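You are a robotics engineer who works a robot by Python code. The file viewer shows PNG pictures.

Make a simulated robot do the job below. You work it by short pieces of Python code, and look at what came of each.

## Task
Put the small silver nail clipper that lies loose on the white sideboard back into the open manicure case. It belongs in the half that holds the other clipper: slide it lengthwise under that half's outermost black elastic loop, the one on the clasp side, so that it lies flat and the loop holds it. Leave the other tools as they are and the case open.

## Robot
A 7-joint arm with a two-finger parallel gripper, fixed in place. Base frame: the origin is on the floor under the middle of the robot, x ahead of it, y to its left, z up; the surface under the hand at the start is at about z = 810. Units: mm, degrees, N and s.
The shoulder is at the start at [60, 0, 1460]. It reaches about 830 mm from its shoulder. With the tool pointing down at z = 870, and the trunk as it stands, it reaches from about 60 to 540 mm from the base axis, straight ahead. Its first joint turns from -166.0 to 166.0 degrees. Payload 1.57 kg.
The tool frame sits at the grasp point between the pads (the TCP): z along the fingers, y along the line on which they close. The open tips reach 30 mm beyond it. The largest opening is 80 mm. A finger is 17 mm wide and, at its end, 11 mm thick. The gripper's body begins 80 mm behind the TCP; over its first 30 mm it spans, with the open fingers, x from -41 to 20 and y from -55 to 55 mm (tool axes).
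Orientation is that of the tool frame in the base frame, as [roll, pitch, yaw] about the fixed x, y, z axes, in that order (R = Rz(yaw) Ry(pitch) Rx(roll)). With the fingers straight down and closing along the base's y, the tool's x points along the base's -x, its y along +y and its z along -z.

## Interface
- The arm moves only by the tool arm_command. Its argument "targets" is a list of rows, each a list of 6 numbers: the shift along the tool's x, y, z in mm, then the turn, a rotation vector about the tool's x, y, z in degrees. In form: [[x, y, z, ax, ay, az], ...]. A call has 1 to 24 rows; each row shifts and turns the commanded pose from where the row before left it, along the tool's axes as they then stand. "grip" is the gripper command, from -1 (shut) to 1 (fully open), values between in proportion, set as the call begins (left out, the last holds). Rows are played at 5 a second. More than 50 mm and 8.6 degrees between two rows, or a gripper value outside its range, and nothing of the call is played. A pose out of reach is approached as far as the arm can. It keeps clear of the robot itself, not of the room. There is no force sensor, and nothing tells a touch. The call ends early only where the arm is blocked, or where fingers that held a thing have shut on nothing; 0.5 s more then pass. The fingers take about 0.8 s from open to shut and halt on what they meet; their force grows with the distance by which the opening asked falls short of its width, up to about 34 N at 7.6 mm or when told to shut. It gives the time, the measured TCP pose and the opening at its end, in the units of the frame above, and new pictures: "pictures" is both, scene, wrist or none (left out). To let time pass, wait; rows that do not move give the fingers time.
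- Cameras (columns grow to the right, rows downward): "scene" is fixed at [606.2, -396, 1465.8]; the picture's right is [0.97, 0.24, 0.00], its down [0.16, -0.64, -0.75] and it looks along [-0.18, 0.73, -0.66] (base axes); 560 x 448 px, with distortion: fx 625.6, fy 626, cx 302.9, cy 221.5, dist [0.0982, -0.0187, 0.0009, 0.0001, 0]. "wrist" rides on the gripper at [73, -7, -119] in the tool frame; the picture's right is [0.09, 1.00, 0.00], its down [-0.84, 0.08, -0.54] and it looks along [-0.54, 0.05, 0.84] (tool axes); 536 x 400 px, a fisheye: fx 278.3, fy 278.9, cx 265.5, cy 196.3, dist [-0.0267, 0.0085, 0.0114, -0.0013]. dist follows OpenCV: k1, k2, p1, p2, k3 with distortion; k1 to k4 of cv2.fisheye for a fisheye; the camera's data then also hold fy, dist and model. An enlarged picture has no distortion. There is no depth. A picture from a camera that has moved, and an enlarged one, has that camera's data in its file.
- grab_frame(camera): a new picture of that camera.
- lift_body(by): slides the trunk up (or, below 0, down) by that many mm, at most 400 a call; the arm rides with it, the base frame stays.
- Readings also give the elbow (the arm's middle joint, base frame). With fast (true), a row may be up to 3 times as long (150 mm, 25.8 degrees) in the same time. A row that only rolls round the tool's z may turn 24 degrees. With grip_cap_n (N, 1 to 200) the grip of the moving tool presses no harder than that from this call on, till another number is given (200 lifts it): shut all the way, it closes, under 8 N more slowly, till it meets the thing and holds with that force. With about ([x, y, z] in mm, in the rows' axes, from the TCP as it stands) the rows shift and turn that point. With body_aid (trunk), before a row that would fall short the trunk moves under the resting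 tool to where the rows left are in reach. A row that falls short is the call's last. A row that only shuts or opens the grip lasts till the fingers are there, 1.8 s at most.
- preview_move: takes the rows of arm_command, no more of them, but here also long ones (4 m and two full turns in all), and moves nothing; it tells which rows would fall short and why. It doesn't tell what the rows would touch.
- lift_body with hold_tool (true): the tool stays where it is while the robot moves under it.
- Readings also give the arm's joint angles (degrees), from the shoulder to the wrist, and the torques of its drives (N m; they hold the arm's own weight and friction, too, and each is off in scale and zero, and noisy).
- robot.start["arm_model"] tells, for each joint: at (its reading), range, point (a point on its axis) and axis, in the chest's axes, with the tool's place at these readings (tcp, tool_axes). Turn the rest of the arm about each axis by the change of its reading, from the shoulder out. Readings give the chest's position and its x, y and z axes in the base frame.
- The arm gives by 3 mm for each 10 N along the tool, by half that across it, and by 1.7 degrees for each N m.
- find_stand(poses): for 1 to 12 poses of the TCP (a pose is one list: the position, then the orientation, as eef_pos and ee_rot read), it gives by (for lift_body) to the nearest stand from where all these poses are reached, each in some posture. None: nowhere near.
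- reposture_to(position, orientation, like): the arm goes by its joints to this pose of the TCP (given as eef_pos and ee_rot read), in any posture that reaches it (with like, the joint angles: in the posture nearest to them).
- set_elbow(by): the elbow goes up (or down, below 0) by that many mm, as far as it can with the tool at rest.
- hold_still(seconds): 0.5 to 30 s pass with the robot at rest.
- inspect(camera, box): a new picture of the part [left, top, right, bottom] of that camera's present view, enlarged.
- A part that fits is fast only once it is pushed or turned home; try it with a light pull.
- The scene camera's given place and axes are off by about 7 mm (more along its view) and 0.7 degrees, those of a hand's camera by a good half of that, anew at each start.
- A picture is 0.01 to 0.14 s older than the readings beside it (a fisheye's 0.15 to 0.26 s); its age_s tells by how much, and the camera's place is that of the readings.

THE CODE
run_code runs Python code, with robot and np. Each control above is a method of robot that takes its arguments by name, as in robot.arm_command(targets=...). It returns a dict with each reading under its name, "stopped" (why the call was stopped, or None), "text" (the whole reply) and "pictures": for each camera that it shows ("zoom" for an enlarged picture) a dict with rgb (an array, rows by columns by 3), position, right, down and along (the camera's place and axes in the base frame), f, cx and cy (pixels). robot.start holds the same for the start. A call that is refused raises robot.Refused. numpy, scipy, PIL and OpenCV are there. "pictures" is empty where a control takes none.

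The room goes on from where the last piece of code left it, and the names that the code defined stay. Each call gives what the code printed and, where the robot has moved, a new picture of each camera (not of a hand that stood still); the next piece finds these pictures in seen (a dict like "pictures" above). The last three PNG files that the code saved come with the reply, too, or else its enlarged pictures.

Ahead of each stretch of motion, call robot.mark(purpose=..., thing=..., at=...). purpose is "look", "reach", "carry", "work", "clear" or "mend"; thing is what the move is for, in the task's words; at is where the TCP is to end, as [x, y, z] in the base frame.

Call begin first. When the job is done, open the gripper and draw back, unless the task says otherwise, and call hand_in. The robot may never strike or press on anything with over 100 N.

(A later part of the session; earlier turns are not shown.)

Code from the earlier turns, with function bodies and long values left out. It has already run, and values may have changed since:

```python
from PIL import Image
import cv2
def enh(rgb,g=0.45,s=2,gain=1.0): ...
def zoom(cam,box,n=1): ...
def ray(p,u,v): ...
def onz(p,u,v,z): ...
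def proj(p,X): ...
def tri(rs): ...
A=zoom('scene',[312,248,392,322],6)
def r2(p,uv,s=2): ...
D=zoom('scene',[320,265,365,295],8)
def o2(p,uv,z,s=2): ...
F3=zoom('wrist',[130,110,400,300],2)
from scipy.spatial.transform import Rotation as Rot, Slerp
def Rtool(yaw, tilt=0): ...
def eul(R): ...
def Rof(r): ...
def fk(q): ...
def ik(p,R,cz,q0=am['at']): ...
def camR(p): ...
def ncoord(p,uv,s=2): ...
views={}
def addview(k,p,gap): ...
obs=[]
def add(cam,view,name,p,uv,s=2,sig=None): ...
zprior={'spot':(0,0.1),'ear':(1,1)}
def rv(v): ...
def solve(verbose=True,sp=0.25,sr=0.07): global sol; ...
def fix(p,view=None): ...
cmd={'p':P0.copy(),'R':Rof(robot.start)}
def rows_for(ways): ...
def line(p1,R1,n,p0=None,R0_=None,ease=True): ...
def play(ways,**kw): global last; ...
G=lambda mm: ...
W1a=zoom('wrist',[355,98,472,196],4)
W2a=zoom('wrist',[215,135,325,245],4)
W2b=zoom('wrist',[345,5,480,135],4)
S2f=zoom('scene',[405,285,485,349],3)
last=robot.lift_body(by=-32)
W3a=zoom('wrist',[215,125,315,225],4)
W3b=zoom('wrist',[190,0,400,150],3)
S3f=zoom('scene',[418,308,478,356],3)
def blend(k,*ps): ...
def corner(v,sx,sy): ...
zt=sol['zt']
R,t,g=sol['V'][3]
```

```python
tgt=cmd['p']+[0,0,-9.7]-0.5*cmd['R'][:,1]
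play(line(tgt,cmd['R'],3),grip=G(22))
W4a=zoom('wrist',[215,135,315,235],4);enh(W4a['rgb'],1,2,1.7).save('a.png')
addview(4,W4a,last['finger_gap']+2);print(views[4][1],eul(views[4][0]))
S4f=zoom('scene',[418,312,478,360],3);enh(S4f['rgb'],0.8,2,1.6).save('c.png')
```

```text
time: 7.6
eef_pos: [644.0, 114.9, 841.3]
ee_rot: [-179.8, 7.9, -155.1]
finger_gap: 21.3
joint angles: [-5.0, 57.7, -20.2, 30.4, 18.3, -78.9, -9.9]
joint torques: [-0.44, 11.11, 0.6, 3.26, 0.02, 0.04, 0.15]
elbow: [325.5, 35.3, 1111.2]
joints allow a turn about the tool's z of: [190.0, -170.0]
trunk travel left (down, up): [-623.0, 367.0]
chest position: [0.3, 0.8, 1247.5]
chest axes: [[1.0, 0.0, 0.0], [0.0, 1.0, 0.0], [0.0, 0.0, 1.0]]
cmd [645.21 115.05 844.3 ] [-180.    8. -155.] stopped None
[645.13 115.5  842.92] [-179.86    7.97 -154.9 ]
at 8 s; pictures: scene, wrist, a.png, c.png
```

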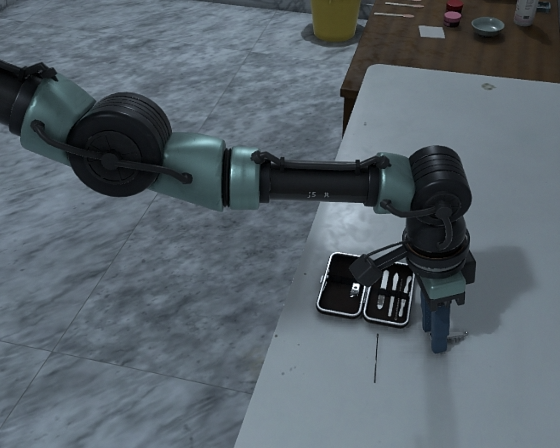

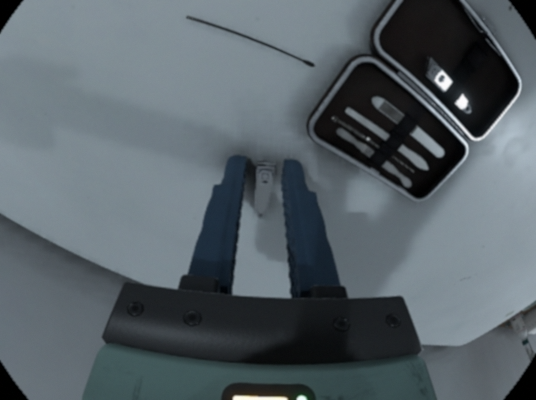

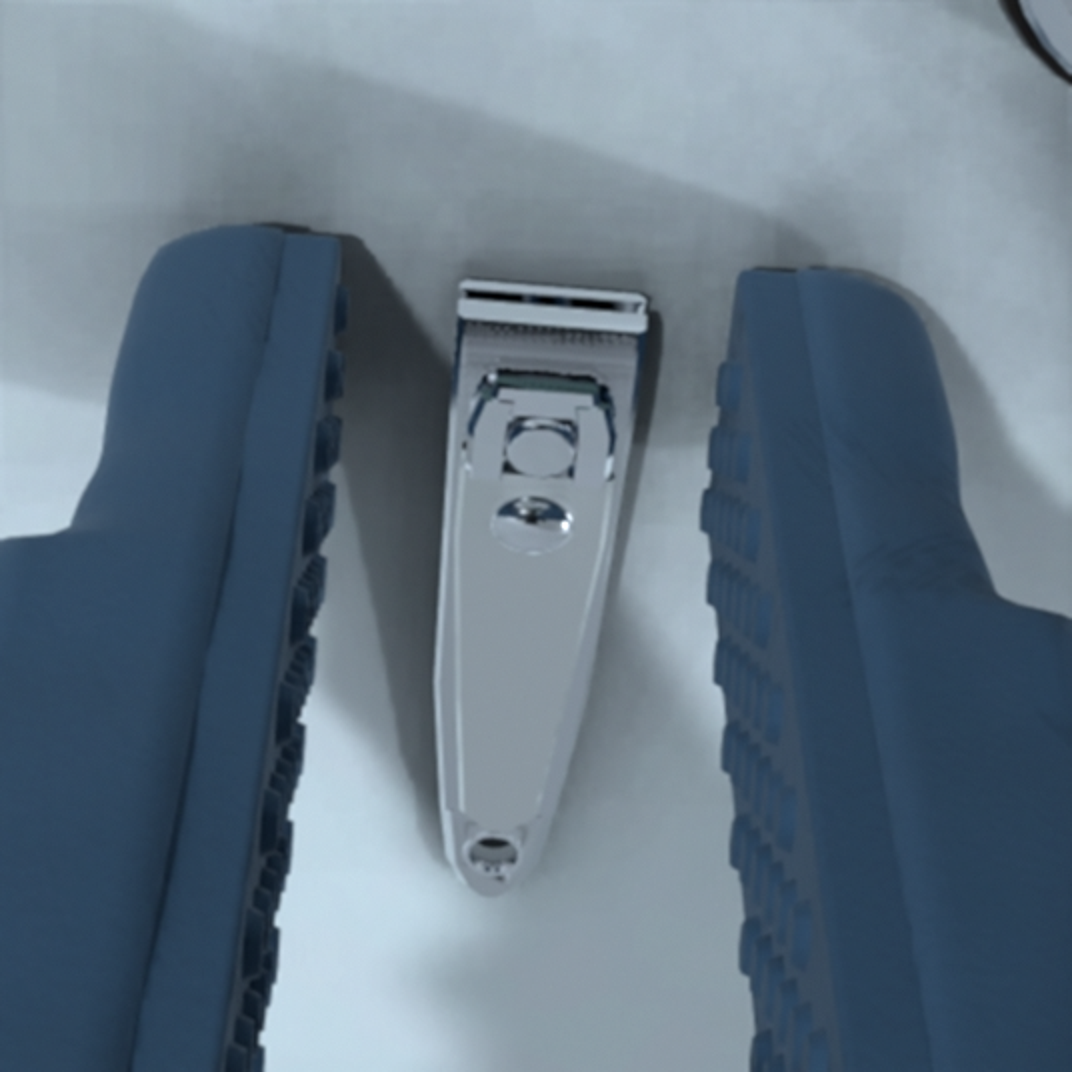

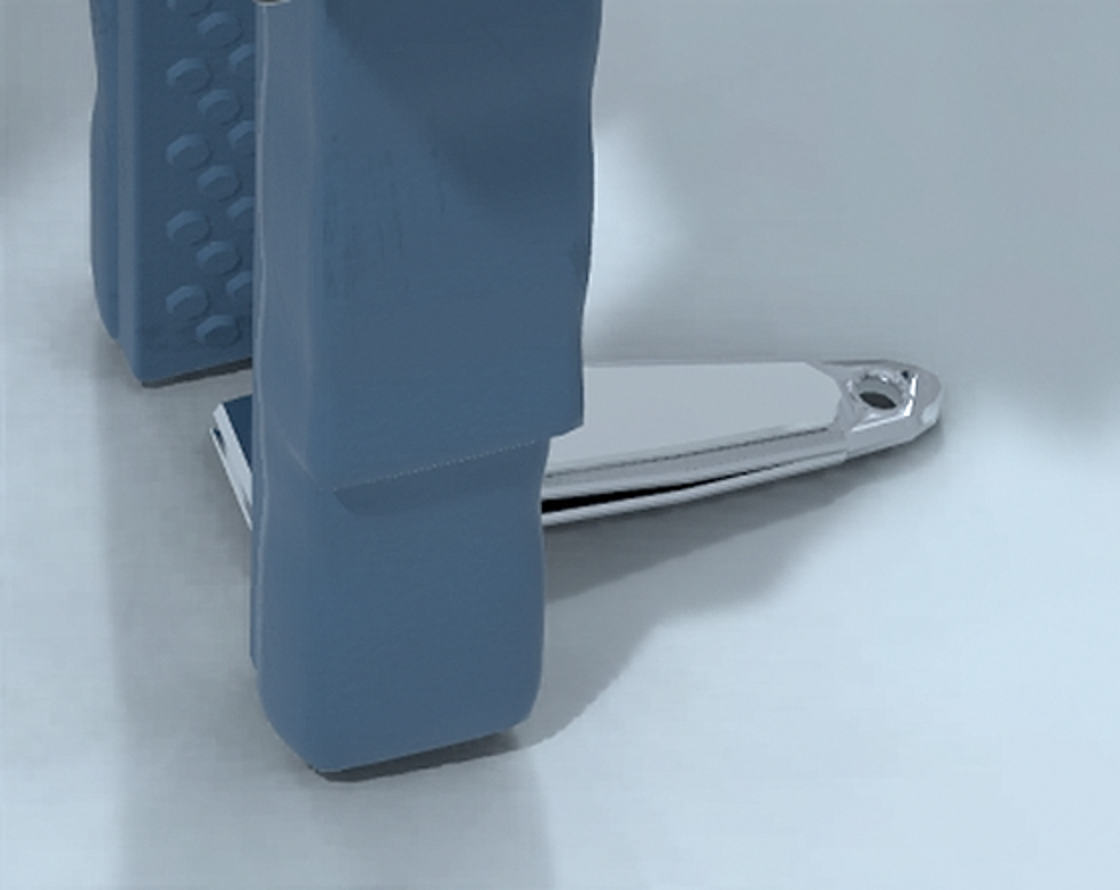

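```python
blend(4,last['eef_pos'])
for n,uv in {'chole':(493,853),'cpin':(541,450),'cdim':(533,526),'ctail':(489,896)}.items(): add('w',4,n,W4a,uv)
add('w',4,'F++',W4a,(740,270),sig=0.001);add('w',4,'F+-',W4a,(341,237),sig=0.001);add('s',4,'F++',S4f,(138,385))
tgt=cmd['p']+[0,0,-0.7]+0.6*cmd['R'][:,1]
play(line(tgt,cmd['R'],2)+[(tgt,cmd['R'])]*3,grip=-1,grip_cap_n=18)
W5a=zoom('wrist',[215,135,315,235],4);enh(W5a['rgb'],1,2,1.7).save('a.png')
addview(5,W5a,last['finger_gap']+2);print(views[5][1],eul(views[5][0]))
S5f=zoom('scene',[418,312,478,360],3);enh(S5f['rgb'],0.8,2,1.6).save('c.png')
W5b=zoom('wrist',[180,0,410,160],3);enh(W5b['rgb'],0.9,2,1.6).save('b.png')
```

```text
time: 9.4
eef_pos: [644.8, 115.8, 841.1]
ee_rot: [-179.8, 7.9, -155.1]
finger_gap: 10.3
joint angles: [-5.1, 57.7, -20.2, 30.3, 18.2, -78.8, -9.8]
joint torques: [-0.18, 10.17, 0.27, 2.82, 0.06, -0.03, 0.18]
elbow: [325.5, 35.3, 1111.2]
joints allow a turn about the tool's z of: [190.0, -170.0]
trunk travel left (down, up): [-623.0, 367.0]
chest position: [0.1, 0.7, 1247.5]
chest axes: [[1.0, 0.0, 0.0002], [0.0, 1.0, 0.0001], [-0.0002, -0.0001, 1.0]]
cmd [644.96 115.59 843.6 ] [-180.    8. -155.] stopped None
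[643.78 115.37 843.3 ] [-179.93    7.96 -155.09]
at 9 s; pictures: scene, wrist, a.png, c.png, b.png
```

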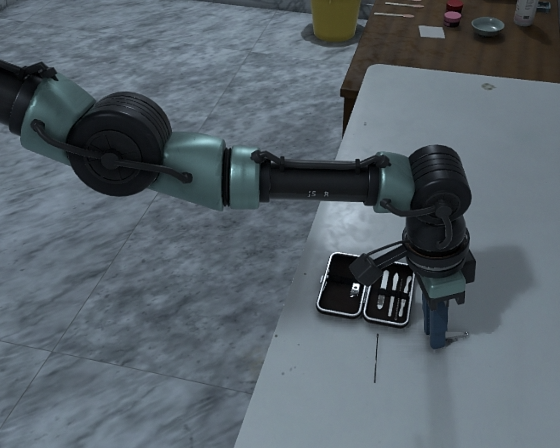

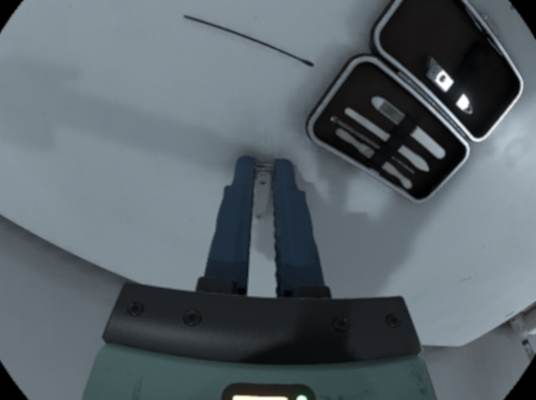

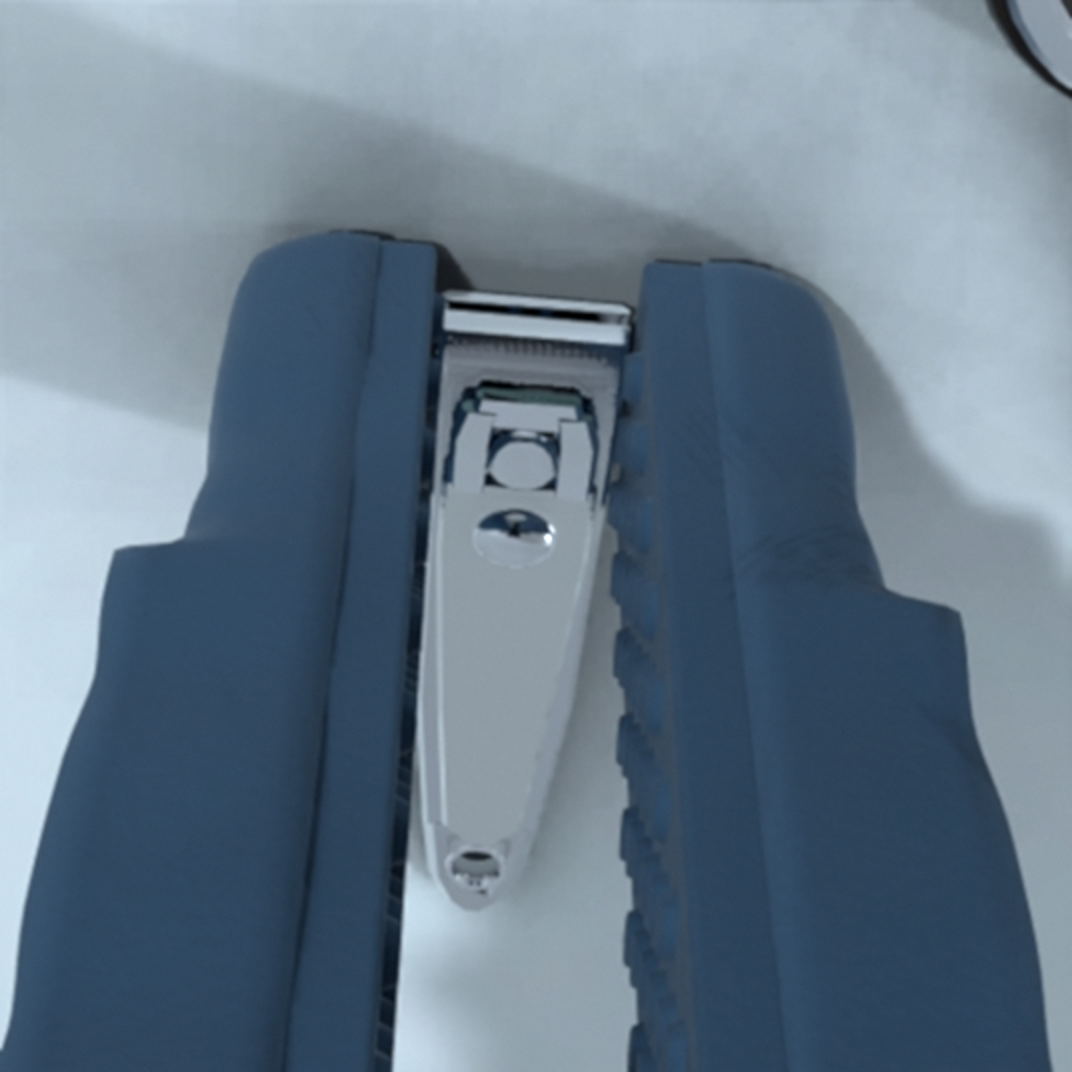

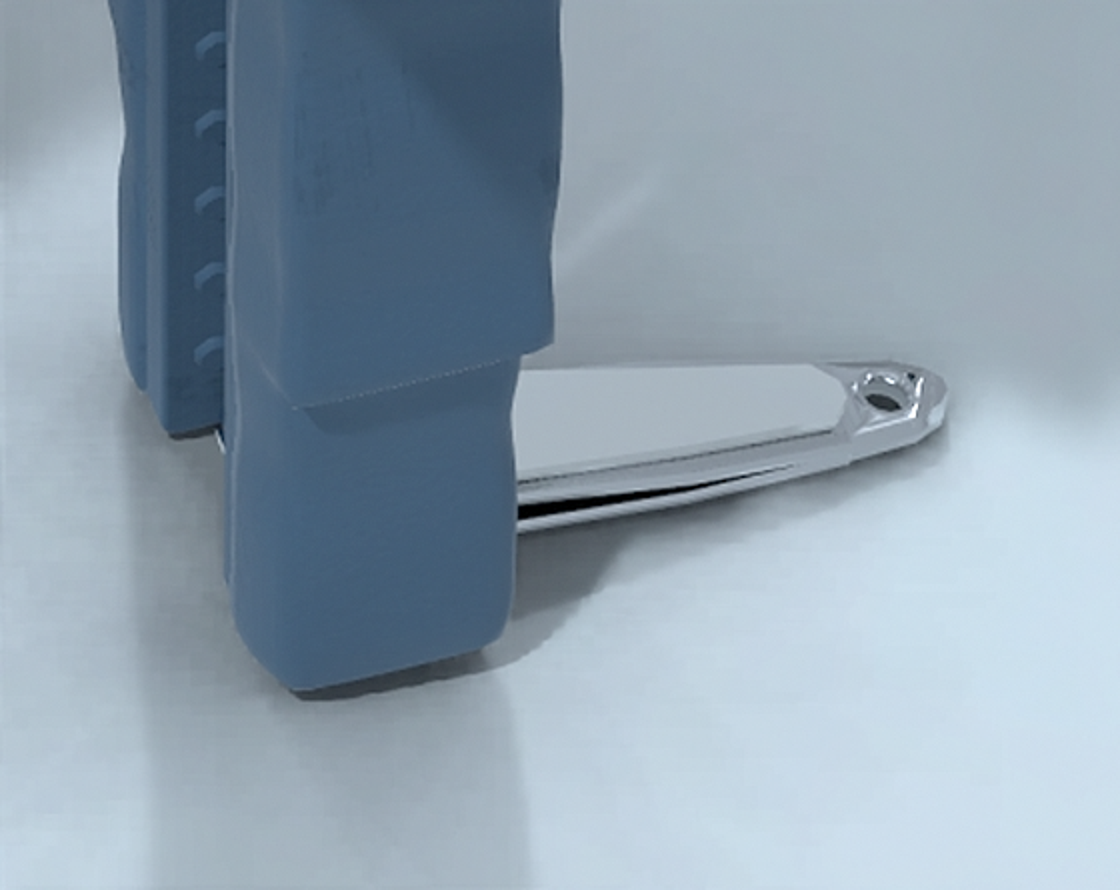

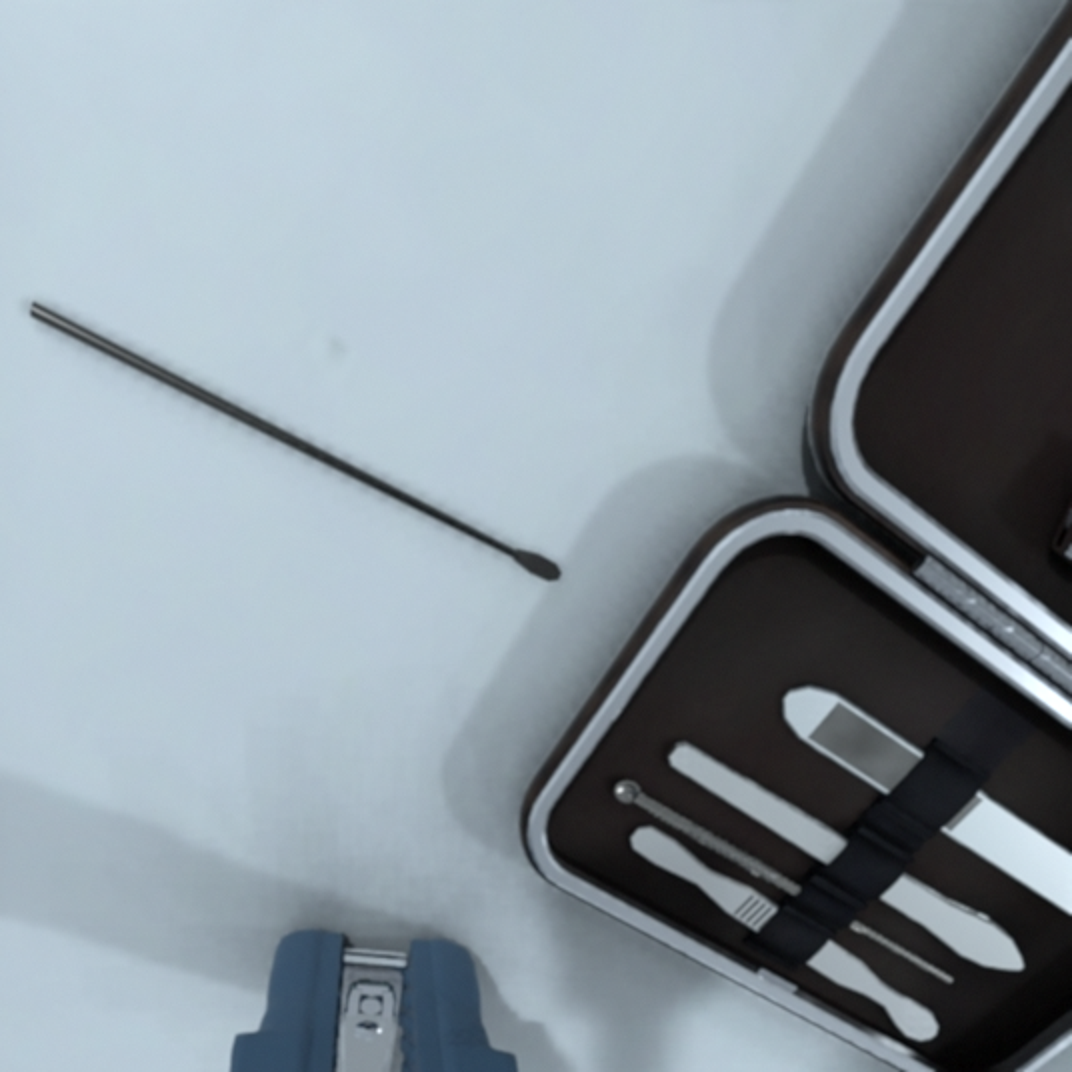

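```python
blend(5,last['eef_pos'],views[4][1],views[4][1])
for n,uv in {'k2':(671,750),'ear':(561,575),'ear2':(32,309),'ball':(627,792),'spot2':(337,348),'f2':(787,695),'k':(1025,966),'h2':(921,565)}.items(): add('w',5,n,W5b,uv)
add('w',5,'F++',W5a,(645,264),sig=0.001);add('w',5,'F+-',W5a,(437,244),sig=0.001);add('s',5,'F++',S5f,(165,436))
for n,uv in {'Thole':(474,867),'Tpin':(522,465),'Tdim':(514,540),'Ttail':(470,910)}.items(): add('w',5,n,W5a,uv)
add('s',5,'Thole',S5f,(883,393));add('s',5,'Ttail',S5f,(945,381))
solve(sp=0.6,sr=0.1)
from PIL import ImageDraw
def ortho(p,z,x0,x1,y0,y1,k=12,g=0.6,gain=3,grid=5):
    xs=np.arange(x0,x1,1/k);ys=np.arange(y1,y0,-1/k);X,Y=np.meshgrid(xs,ys)
    P=np.stack([X,Y,np.full_like(X,z)],-1)-p['position']
    u=(P@p['right'])/(P@p['along'])*p['f']+p['cx'];v=(P@p['down'])/(P@p['along'])*p['f']+p['cy']
    im=enh(np.clip(cv2.remap(p['rgb'].astype(np.float32),u.astype(np.float32),v.astype(np.float32),cv2.INTER_CUBIC),0,255),g,1,gain)
    d=ImageDraw.Draw(im)
    for x in range(int(np.ceil(x0/grid))*grid,int(x1),grid):
        d.text(((x-x0)*k,0),str(x),fill=(255,0,0))
        for y in range(int(np.ceil(y0/grid))*grid,int(y1),grid): d.ellipse([(x-x0)*k-1,(y1-y)*k-1,(x-x0)*k+1,(y1-y)*k+1],fill=(255,255,0))
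    for y in range(int(np.ceil(y0/grid))*grid,int(y1),grid): d.text((0,(y1-y)*k-5),str(y),fill=(255,0,0))
    return im
def cat(ims,ax=1): return Image.fromarray(np.concatenate([np.array(i) for i in ims],ax))
cat([ortho(p,813,490,550,165,195,k=16,g=.8,gain=gn) for p,gn in ((fix(D),8),(fix(W2b,2),8),(fix(W1a,1),10))],0).save('a.png')
cat([ortho(p,822,485,560,110,240,k=6,g=.7,gain=1.5,grid=10) for p in (fix(A),fix(W2b,2),fix(W1a,1))],1).save('b.png')
```

```text
cost 54.13687048484943 
par [-16.58  -3.04  -2.85   1.08   3.11 -11.14   6.8   -2.62   5.1    5.35
   0.67  -6.66   0.09  -0.25   0.05  -0.06] 
sd  [2.29 2.41 2.53 1.8  1.9  1.79 2.6  2.25 2.38 0.46 0.39 0.72 0.7  0.11
 0.5  0.08]
view 0 [ 0.21 -0.49 -0.42  0.09 -0.21  0.1 ]
view 1 [ 0.93  0.45  0.5   0.37 -0.16 -0.51]
view 2 [-0.75  1.15 -0.68 -0.62 -0.33  0.13]
view 3 [-1.25  0.49  0.83 -0.14  0.01 -0.77]
view 4 [ 0.23 -0.78 -0.1   0.21  0.08  1.08]
view 5 [ 0.36 -0.38  0.78  0.04  0.64  0.14]
Tdim [-332529.64   21796.94  579048.7 ] [1559.73 1608.65  905.79]
Thole [-39.94  -0.54  35.13] [0.37 0.21 0.74]
Tpin [-3105286.07   218894.74  5747428.56] [15480.52 15706.95  8462.87]
Ttail [-44.28  -0.48  35.86] [0.39 0.22 0.75]
ball [597.04 133.69 814.67] [0.37 0.4  0.8 ]
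cdim [655.71 121.4  816.88] [0.43 0.38 0.77]
chole [684.78 134.69 812.54] [0.49 0.43 0.78]
cpin [650.06 118.77 817.53] [0.42 0.37 0.77]
ctail [688.77 136.59 812.35] [0.5  0.44 0.79]
dimple [537.73 168.68 819.81] [0.42 0.54 0.83]
ear [578.09 107.71 810.5 ] [0.35 0.34 0.73]
ear2 [585.87  36.03 810.91] [0.4  0.35 0.7 ]
f1 [572.86 217.36 812.61] [0.49 0.75 0.98]
f2 [574.17 144.35 814.44] [0.37 0.45 0.84]
h1 [551.89 209.83 820.85] [0.47 0.7  0.9 ]
h2 [553.28 144.08 820.43] [0.38 0.44 0.79]
hole [537.32 203.09 815.01] [0.47 0.67 0.9 ]
k [587.43 212.38 816.2 ] [0.46 0.68 0.9 ]
k2 [588.73 135.71 813.96] [0.37 0.41 0.81]
pin [537.91 162.12 820.48] [0.41 0.52 0.82]
r1f [502.4  188.71 814.34] [0.49 0.68 0.91]
r1n [502.64 176.71 814.76] [0.49 0.99 1.23]
r2f [516.99 188.47 814.91] [0.47 0.66 0.91]
r2n [517.27 176.12 815.87] [0.45 0.61 0.88]
sh2 [669.25 116.73 810.09] [0.47 0.54 0.7 ]
sp1 [495.67 193.79 818.69] [0.5  0.66 0.88]
sp2 [496.27 153.49 818.64] [0.46 0.54 0.83]
spot [463.68 184.69 810.07] [0.55 0.66 0.71]
spot2 [571.25  69.1  810.09] [0.37 0.33 0.7 ]
[('s', 2, 'F++', 4.2), ('s', 4, 'F++', 3.9)]
at 9 s; pictures: a.png, b.png
```

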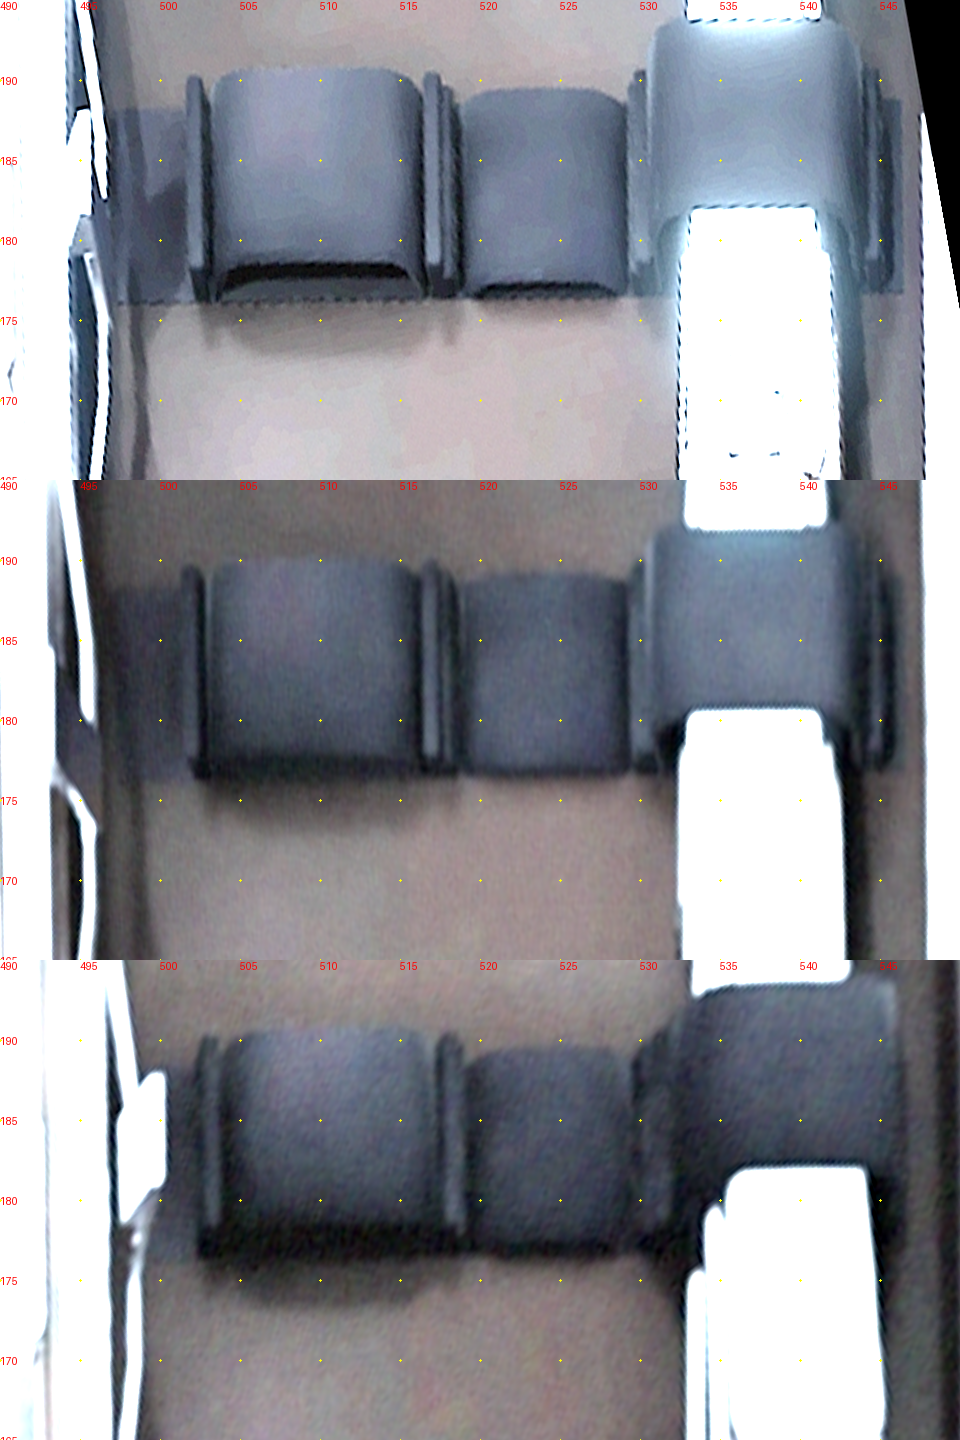

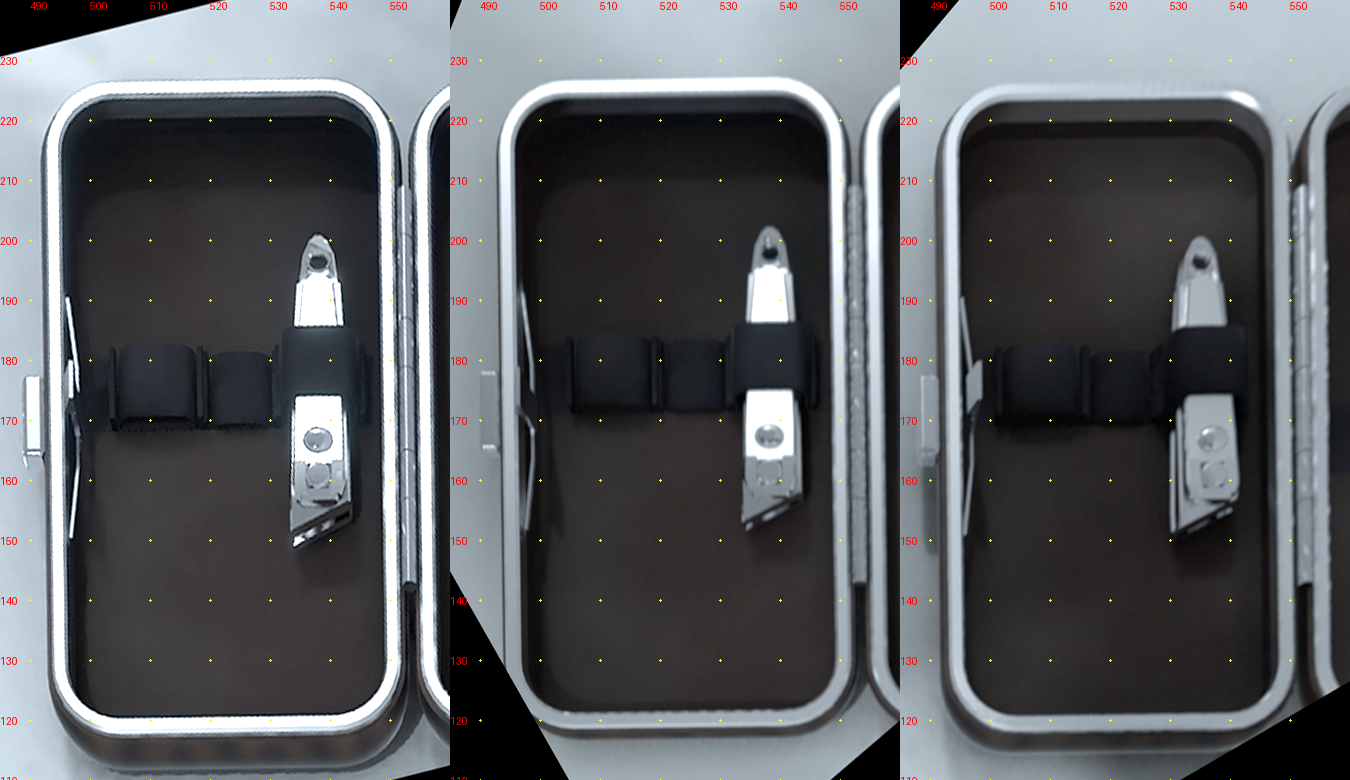

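```python
obs[:]=[o for o in obs if o[2] not in('Tpin','Tdim')]
TB=np.array([-44.0,-0.5,38.3])
def pose_tail(t,head,th):
    R=Rtool(head,th-8);return np.array(t,float)-R@TB,R
p1,R1=pose_tail([511.5,168,826],97,9);print(p1)
from scipy.interpolate import PchipInterpolator
p0=cmd['p'].copy()
ks=[0,2,4,9,11,13]
P=np.array([p0,p0+[-3,0,17],p0+[-24,1,34],[535,121,880],[520,123.5,874],p1])
ip=PchipInterpolator(ks,P);ia=PchipInterpolator([0,1.5,4,9,12,13],[0,0.01,.22,.77,1,1]);sl=Slerp([0,1],Rot.from_matrix([cmd['R'],R1]))
ways=[(ip(i),sl(float(np.clip(ia(i),0,1))).as_matrix()) for i in range(1,14)]
print(np.array(rows_for(ways)))
pv=robot.preview_move(targets=rows_for(ways))['text'];print(pv)
if 'every row' in pv:
    robot.mark(purpose='carry',thing='small silver nail clipper',at=[float(x) for x in pose_tail([511,173,813],97,9)[0]])
    play(ways)
    W6a=zoom('wrist',[215,135,315,235],4);enh(W6a['rgb'],.7,2,2).save('a.png')
    addview(6,W6a,last['finger_gap']+2);print(views[6][1],eul(views[6][0]));blend(6,last['eef_pos'])
```

```text
[516.28 124.94 865.06]
[[ -0.43   0.36  -8.52  -0.02   0.04  -0.35]
 [  0.75   0.92  -8.69  -0.1    0.18  -1.67]
 [  5.51   3.92 -11.22  -0.38   0.68  -6.26]
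 [  9.6    7.61  -7.95  -0.46   0.82  -7.55]
 [ 11.04  10.58  -2.29  -0.45   0.8   -7.41]
 [ 12.02  14.81  -2.1   -0.51   0.9   -8.3 ]
 [ 10.2   17.21  -1.63  -0.52   0.93  -8.55]
 [  6.67  16.8   -1.03  -0.5    0.88  -8.16]
 [  2.8   12.99  -0.47  -0.44   0.77  -7.13]
 [  0.29   9.35   1.93  -0.44   0.77  -7.14]
 [ -0.96   5.86   3.83  -0.4    0.71  -6.54]
 [ -1.07   2.55   4.04  -0.18   0.31  -2.87]
 [ -0.82   1.03   4.86   0.     0.     0.  ]]
every row is in reach
time: 12.5
eef_pos: [516.6, 124.7, 863.3]
ee_rot: [179.8, -1.1, -83.1]
finger_gap: 10.3
joint angles: [8.6, 36.5, -37.9, 79.3, 21.6, -108.8, -66.4]
joint torques: [-0.37, 8.85, 2.01, 2.68, -0.01, 0.0, 0.16]
elbow: [258.4, -8.7, 1023.4]
joints allow a turn about the tool's z of: [260.0, -120.0]
trunk travel left (down, up): [-623.0, 367.0]
chest position: [0.3, 0.8, 1247.5]
chest axes: [[1.0, 0.0, 0.0], [0.0, 1.0, 0.0], [0.0, 0.0, 1.0]]
cmd [516.28 124.94 865.06] [180.  -1. -83.] stopped None
[515.43 124.12 863.77] [179.76  -0.9  -82.91]
at 12 s; pictures: scene, wrist, a.png
```

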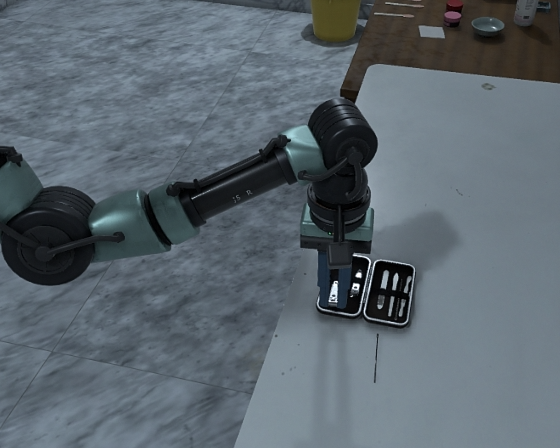

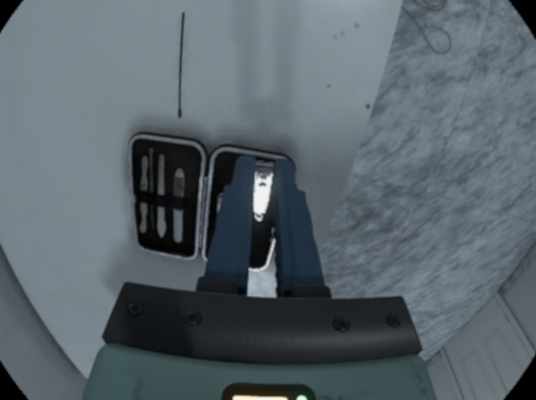

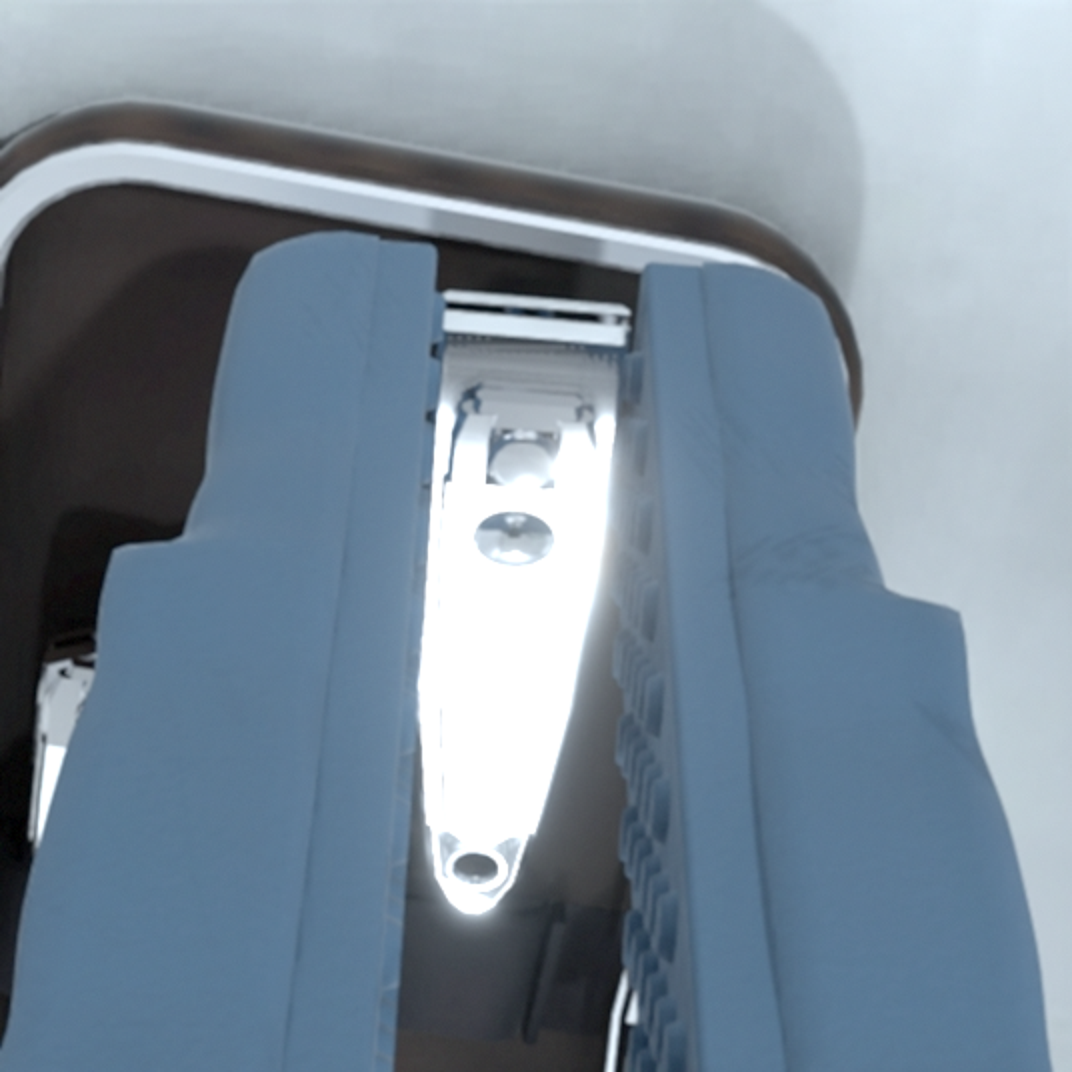

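```python
W6b=zoom('wrist',[120,100,290,270],4);enh(W6b['rgb'],.7,2,1.5).save('a.png')
W6c=zoom('wrist',[160,0,385,135],3);enh(W6c['rgb'],.9,2,1.5).save('b.png')
S6f=zoom('scene',[300,258,375,318],4);enh(S6f['rgb'],0.6,2,1.6).save('c.png')
```

```text
at 12 s; pictures: a.png, b.png, c.png
```

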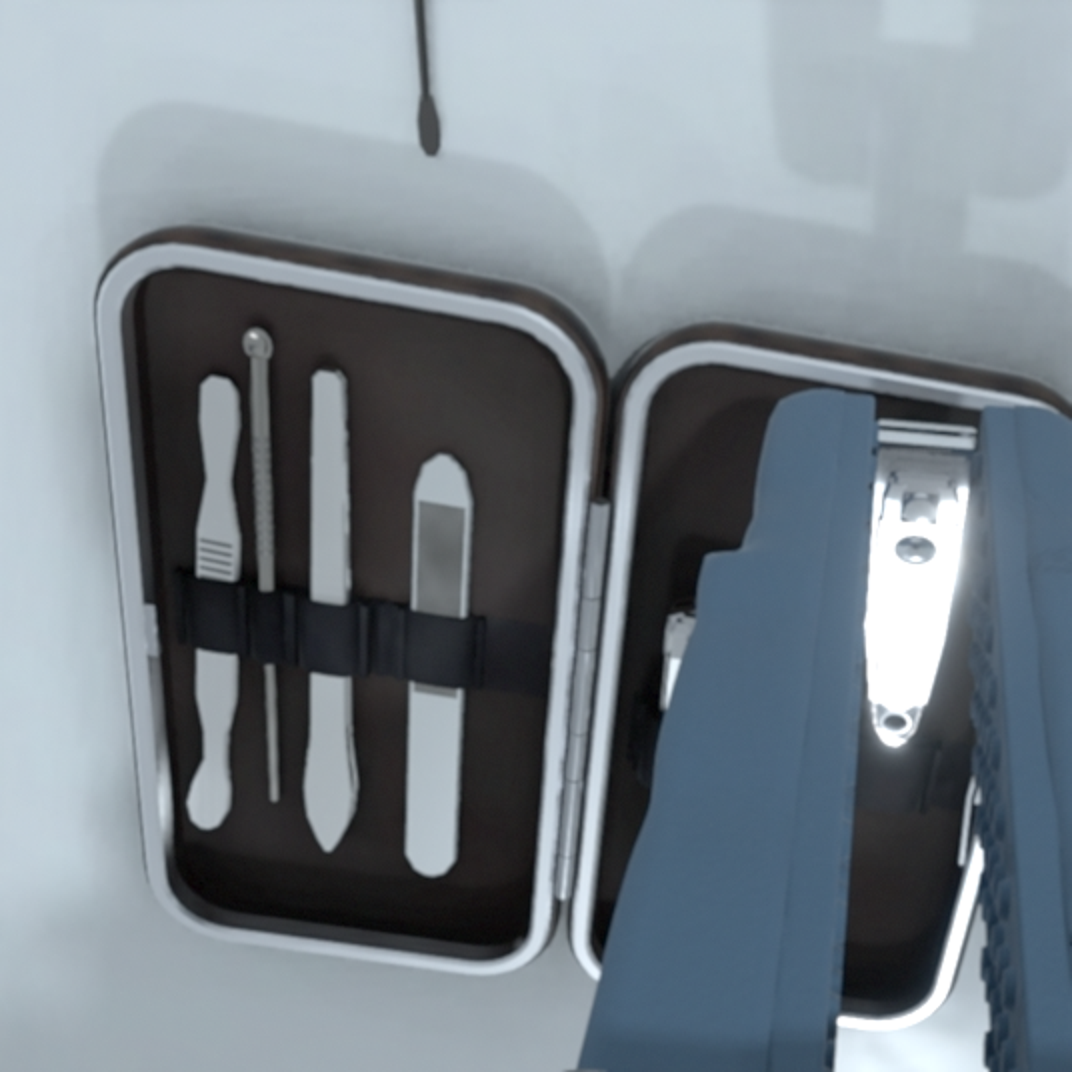

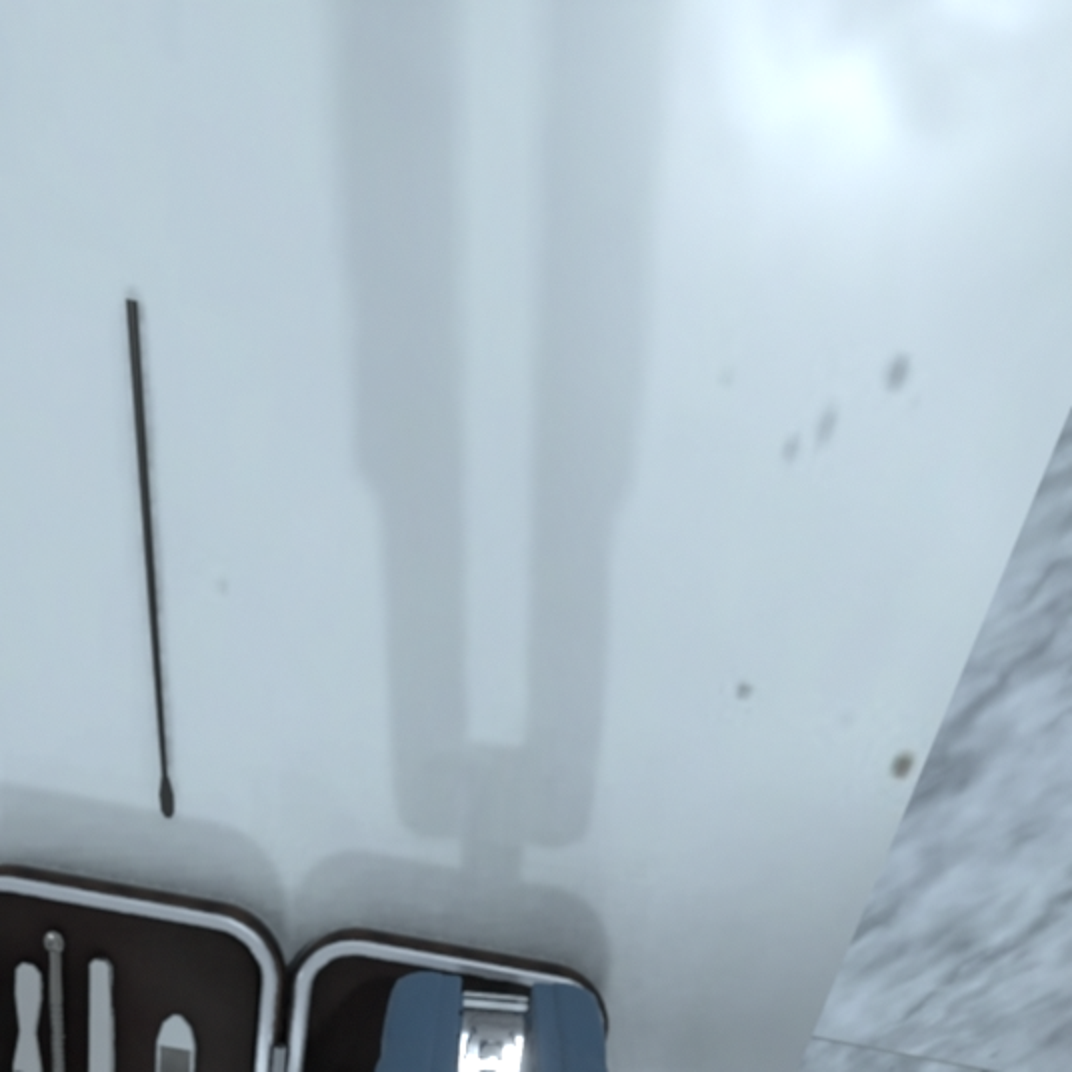

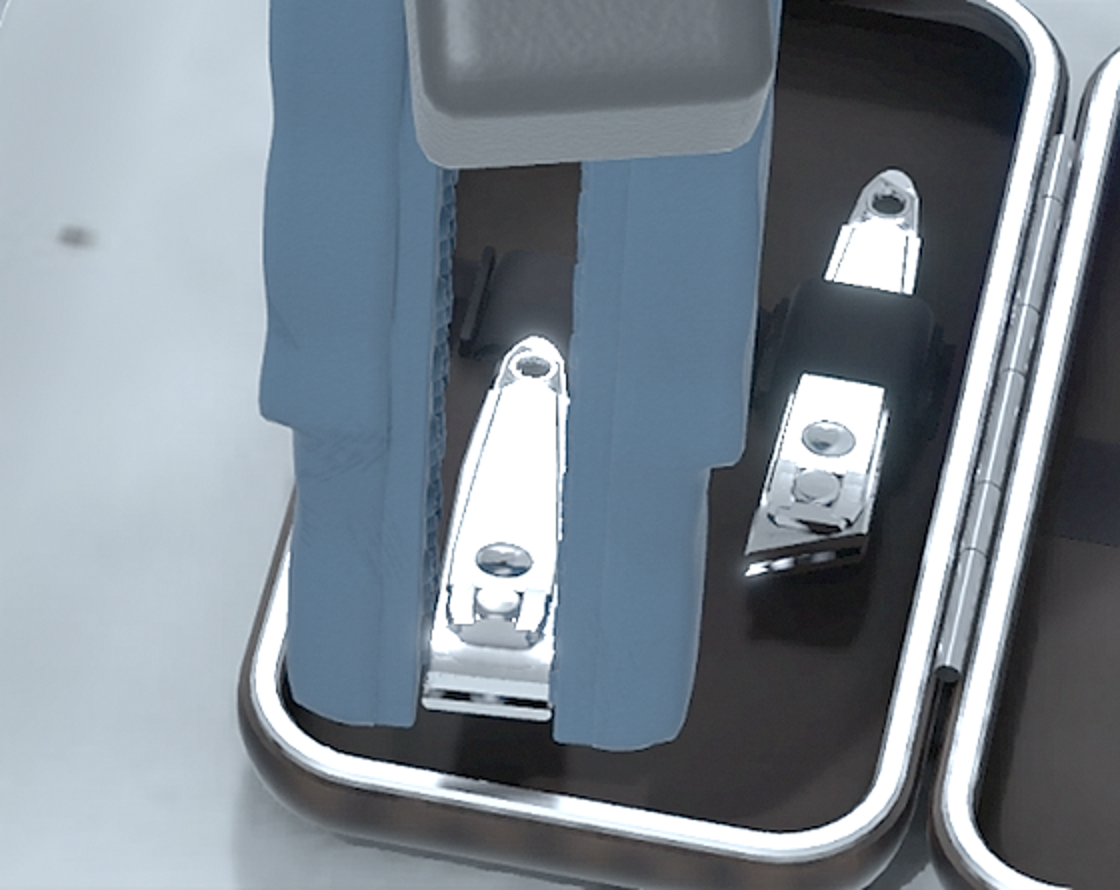

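```python
for n,uv in {'k2':(329,370),'ear':(432,156),'ball':(258,344),'f2':(443,453),'f1':(431,877),'k':(330,852),'h2':(600,502),'h1':(562,898),'sp1':(961,865)}.items(): add('w',6,n,W6b,uv)
for n,uv in {'ear2':(131,299),'spot2':(223,586),'spot3':(902,765),'spot4':(744,690),'spot5':(897,372)}.items(): add('w',6,n,W6c,uv)
for n,uv in {'spot3':(780,39),'spot4':(747,126),'spot5':(632,94)}.items(): add('w',0,n,F3,uv);zprior[n]=(0,.05)
add('w',6,'r1f',W6a,(530,1042));add('w',6,'r1n',W6a,(558,922))
for n,uv in {'Thole':(474,867),'Tpin':(522,465),'Tdim':(514,539),'Ttail':(470,911)}.items(): add('w',6,n,W6a,uv)
for n,uv in {'Thole':(534,366),'Tpin':(497,601),'Tdim':(504,559),'Ttail':(540,337),'F++':(416,727),'F+-':(553,740)}.items(): add('s',6,n,S6f,uv)
add('w',6,'F++',W6a,(645,264),sig=0.001);add('w',6,'F+-',W6a,(437,244),sig=0.001)
solve(sp=0.6,sr=0.1)
R,t,g=sol['V'][6];print(t,eul(R),'tailtop',t+R@sol['X']['Ttail'],'bottom',t+R@TB)
R,t,g=sol['V'][5];print(t,eul(R),'tailtop',t+R@sol['X']['Ttail'],'bottom',t+R@TB)
cat([cat([ortho(p,z,494,520,170,194,k=16,g=.8,gain=gn,grid=2) for p,gn in ((fix(D),8),(fix(W2b,2),8),(fix(W1a,1),10),(fix(W6a,6),6))],1) for z in (812,813)],0).save('a.png')
cat([cat([ortho(p,z,556,582,170,194,k=16,g=.8,gain=gn,grid=2) for p,gn in ((fix(A),8),(fix(W2b,2),8),(fix(W1a,1),10),(fix(W6b,6),6))],1) for z in (812,813)],0).save('b.png')
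```

```text
cost 66.10677799776528 
par [-16.47  -3.89  -1.7    1.88   3.15 -11.01   7.92  -2.66   4.66   5.14
   0.71  -6.73   0.13  -0.26   0.01  -0.08] 
sd  [1.85 2.19 2.02 1.62 1.65 1.62 1.9  1.85 2.05 0.37 0.31 0.63 0.66 0.1
 0.49 0.06]
view 0 [ 0.53 -0.95 -0.4   0.33 -0.12  0.15]
view 1 [ 0.66  0.6   0.89  0.41 -0.26 -0.47]
view 2 [-1.04  1.26 -0.49 -0.63 -0.43  0.06]
view 3 [-1.26  0.35  0.74 -0.2  -0.09 -0.85]
view 4 [ 0.25 -0.76 -0.07  0.17 -0.01  0.97]
view 5 [ 0.36 -0.54  0.48 -0.03  0.55  0.07]
view 6 [ 0.17  0.44 -0.28 -0.09  0.36  0.15]
Tdim [-9.62 -0.13 27.7 ] [0.8  0.15 1.33]
Thole [-40.03  -0.51  35.34] [0.35 0.16 0.68]
Tpin [-4.13 -0.06 27.04] [0.7  0.14 1.24]
Ttail [-44.34  -0.51  36.03] [0.37 0.17 0.69]
ball [596.98 133.61 814.61] [0.33 0.36 0.76]
cdim [655.69 121.33 816.77] [0.41 0.36 0.75]
chole [684.77 134.62 812.39] [0.47 0.41 0.75]
cpin [650.04 118.69 817.44] [0.4  0.35 0.75]
ctail [688.75 136.52 812.19] [0.48 0.42 0.76]
dimple [537.72 168.5  819.95] [0.36 0.49 0.8 ]
ear [578.05 107.58 810.58] [0.3 0.3 0.7]
ear2 [585.9   35.93 810.97] [0.33 0.31 0.66]
f1 [572.91 217.05 812.91] [0.43 0.74 0.96]
f2 [574.14 144.16 814.49] [0.32 0.4  0.8 ]
h1 [551.99 209.68 820.96] [0.41 0.66 0.87]
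h2 [553.24 143.89 820.48] [0.31 0.39 0.76]
hole [537.3  202.88 815.15] [0.4  0.62 0.86]
k [587.36 212.25 816.14] [0.41 0.65 0.86]
k2 [588.67 135.61 813.96] [0.32 0.37 0.77]
pin [537.91 161.95 820.62] [0.35 0.47 0.79]
r1f [502.38 188.51 814.56] [0.41 0.62 0.87]
r1n [502.66 176.64 814.85] [0.4  0.72 1.  ]
r2f [516.99 188.28 815.08] [0.4  0.61 0.88]
r2n [517.26 175.94 816.04] [0.38 0.56 0.84]
sh2 [669.2  116.53 810.13] [0.44 0.5  0.66]
sp1 [495.7  193.57 818.85] [0.42 0.59 0.82]
sp2 [496.28 153.32 818.84] [0.38 0.48 0.78]
spot [463.67 184.61 810.12] [0.45 0.53 0.67]
spot2 [571.24  69.01 810.13] [0.3  0.29 0.66]
spot3 [454.17  72.43 810.12] [0.45 0.44 0.66]
spot4 [485.08  66.57 810.13] [0.4  0.39 0.66]
spot5 [477.56  21.16 810.12] [0.45 0.42 0.66]
[('w', 2, 'h1', 2.0), ('s', 2, 'F++', 4.3), ('s', 4, 'F++', 3.9), ('w', 6, 'h2', 2.0)]
[515.92 124.77 863.69] [179.77  -0.92 -82.9 ] tailtop [510.87 168.24 826.94] bottom [510.9  167.86 824.68]
[644.4  115.95 842.22] [-179.92    7.99 -155.12] tailtop [689.01 136.02 812.7 ] bottom [688.99 136.01 810.41]
at 12 s; pictures: a.png, b.png
```

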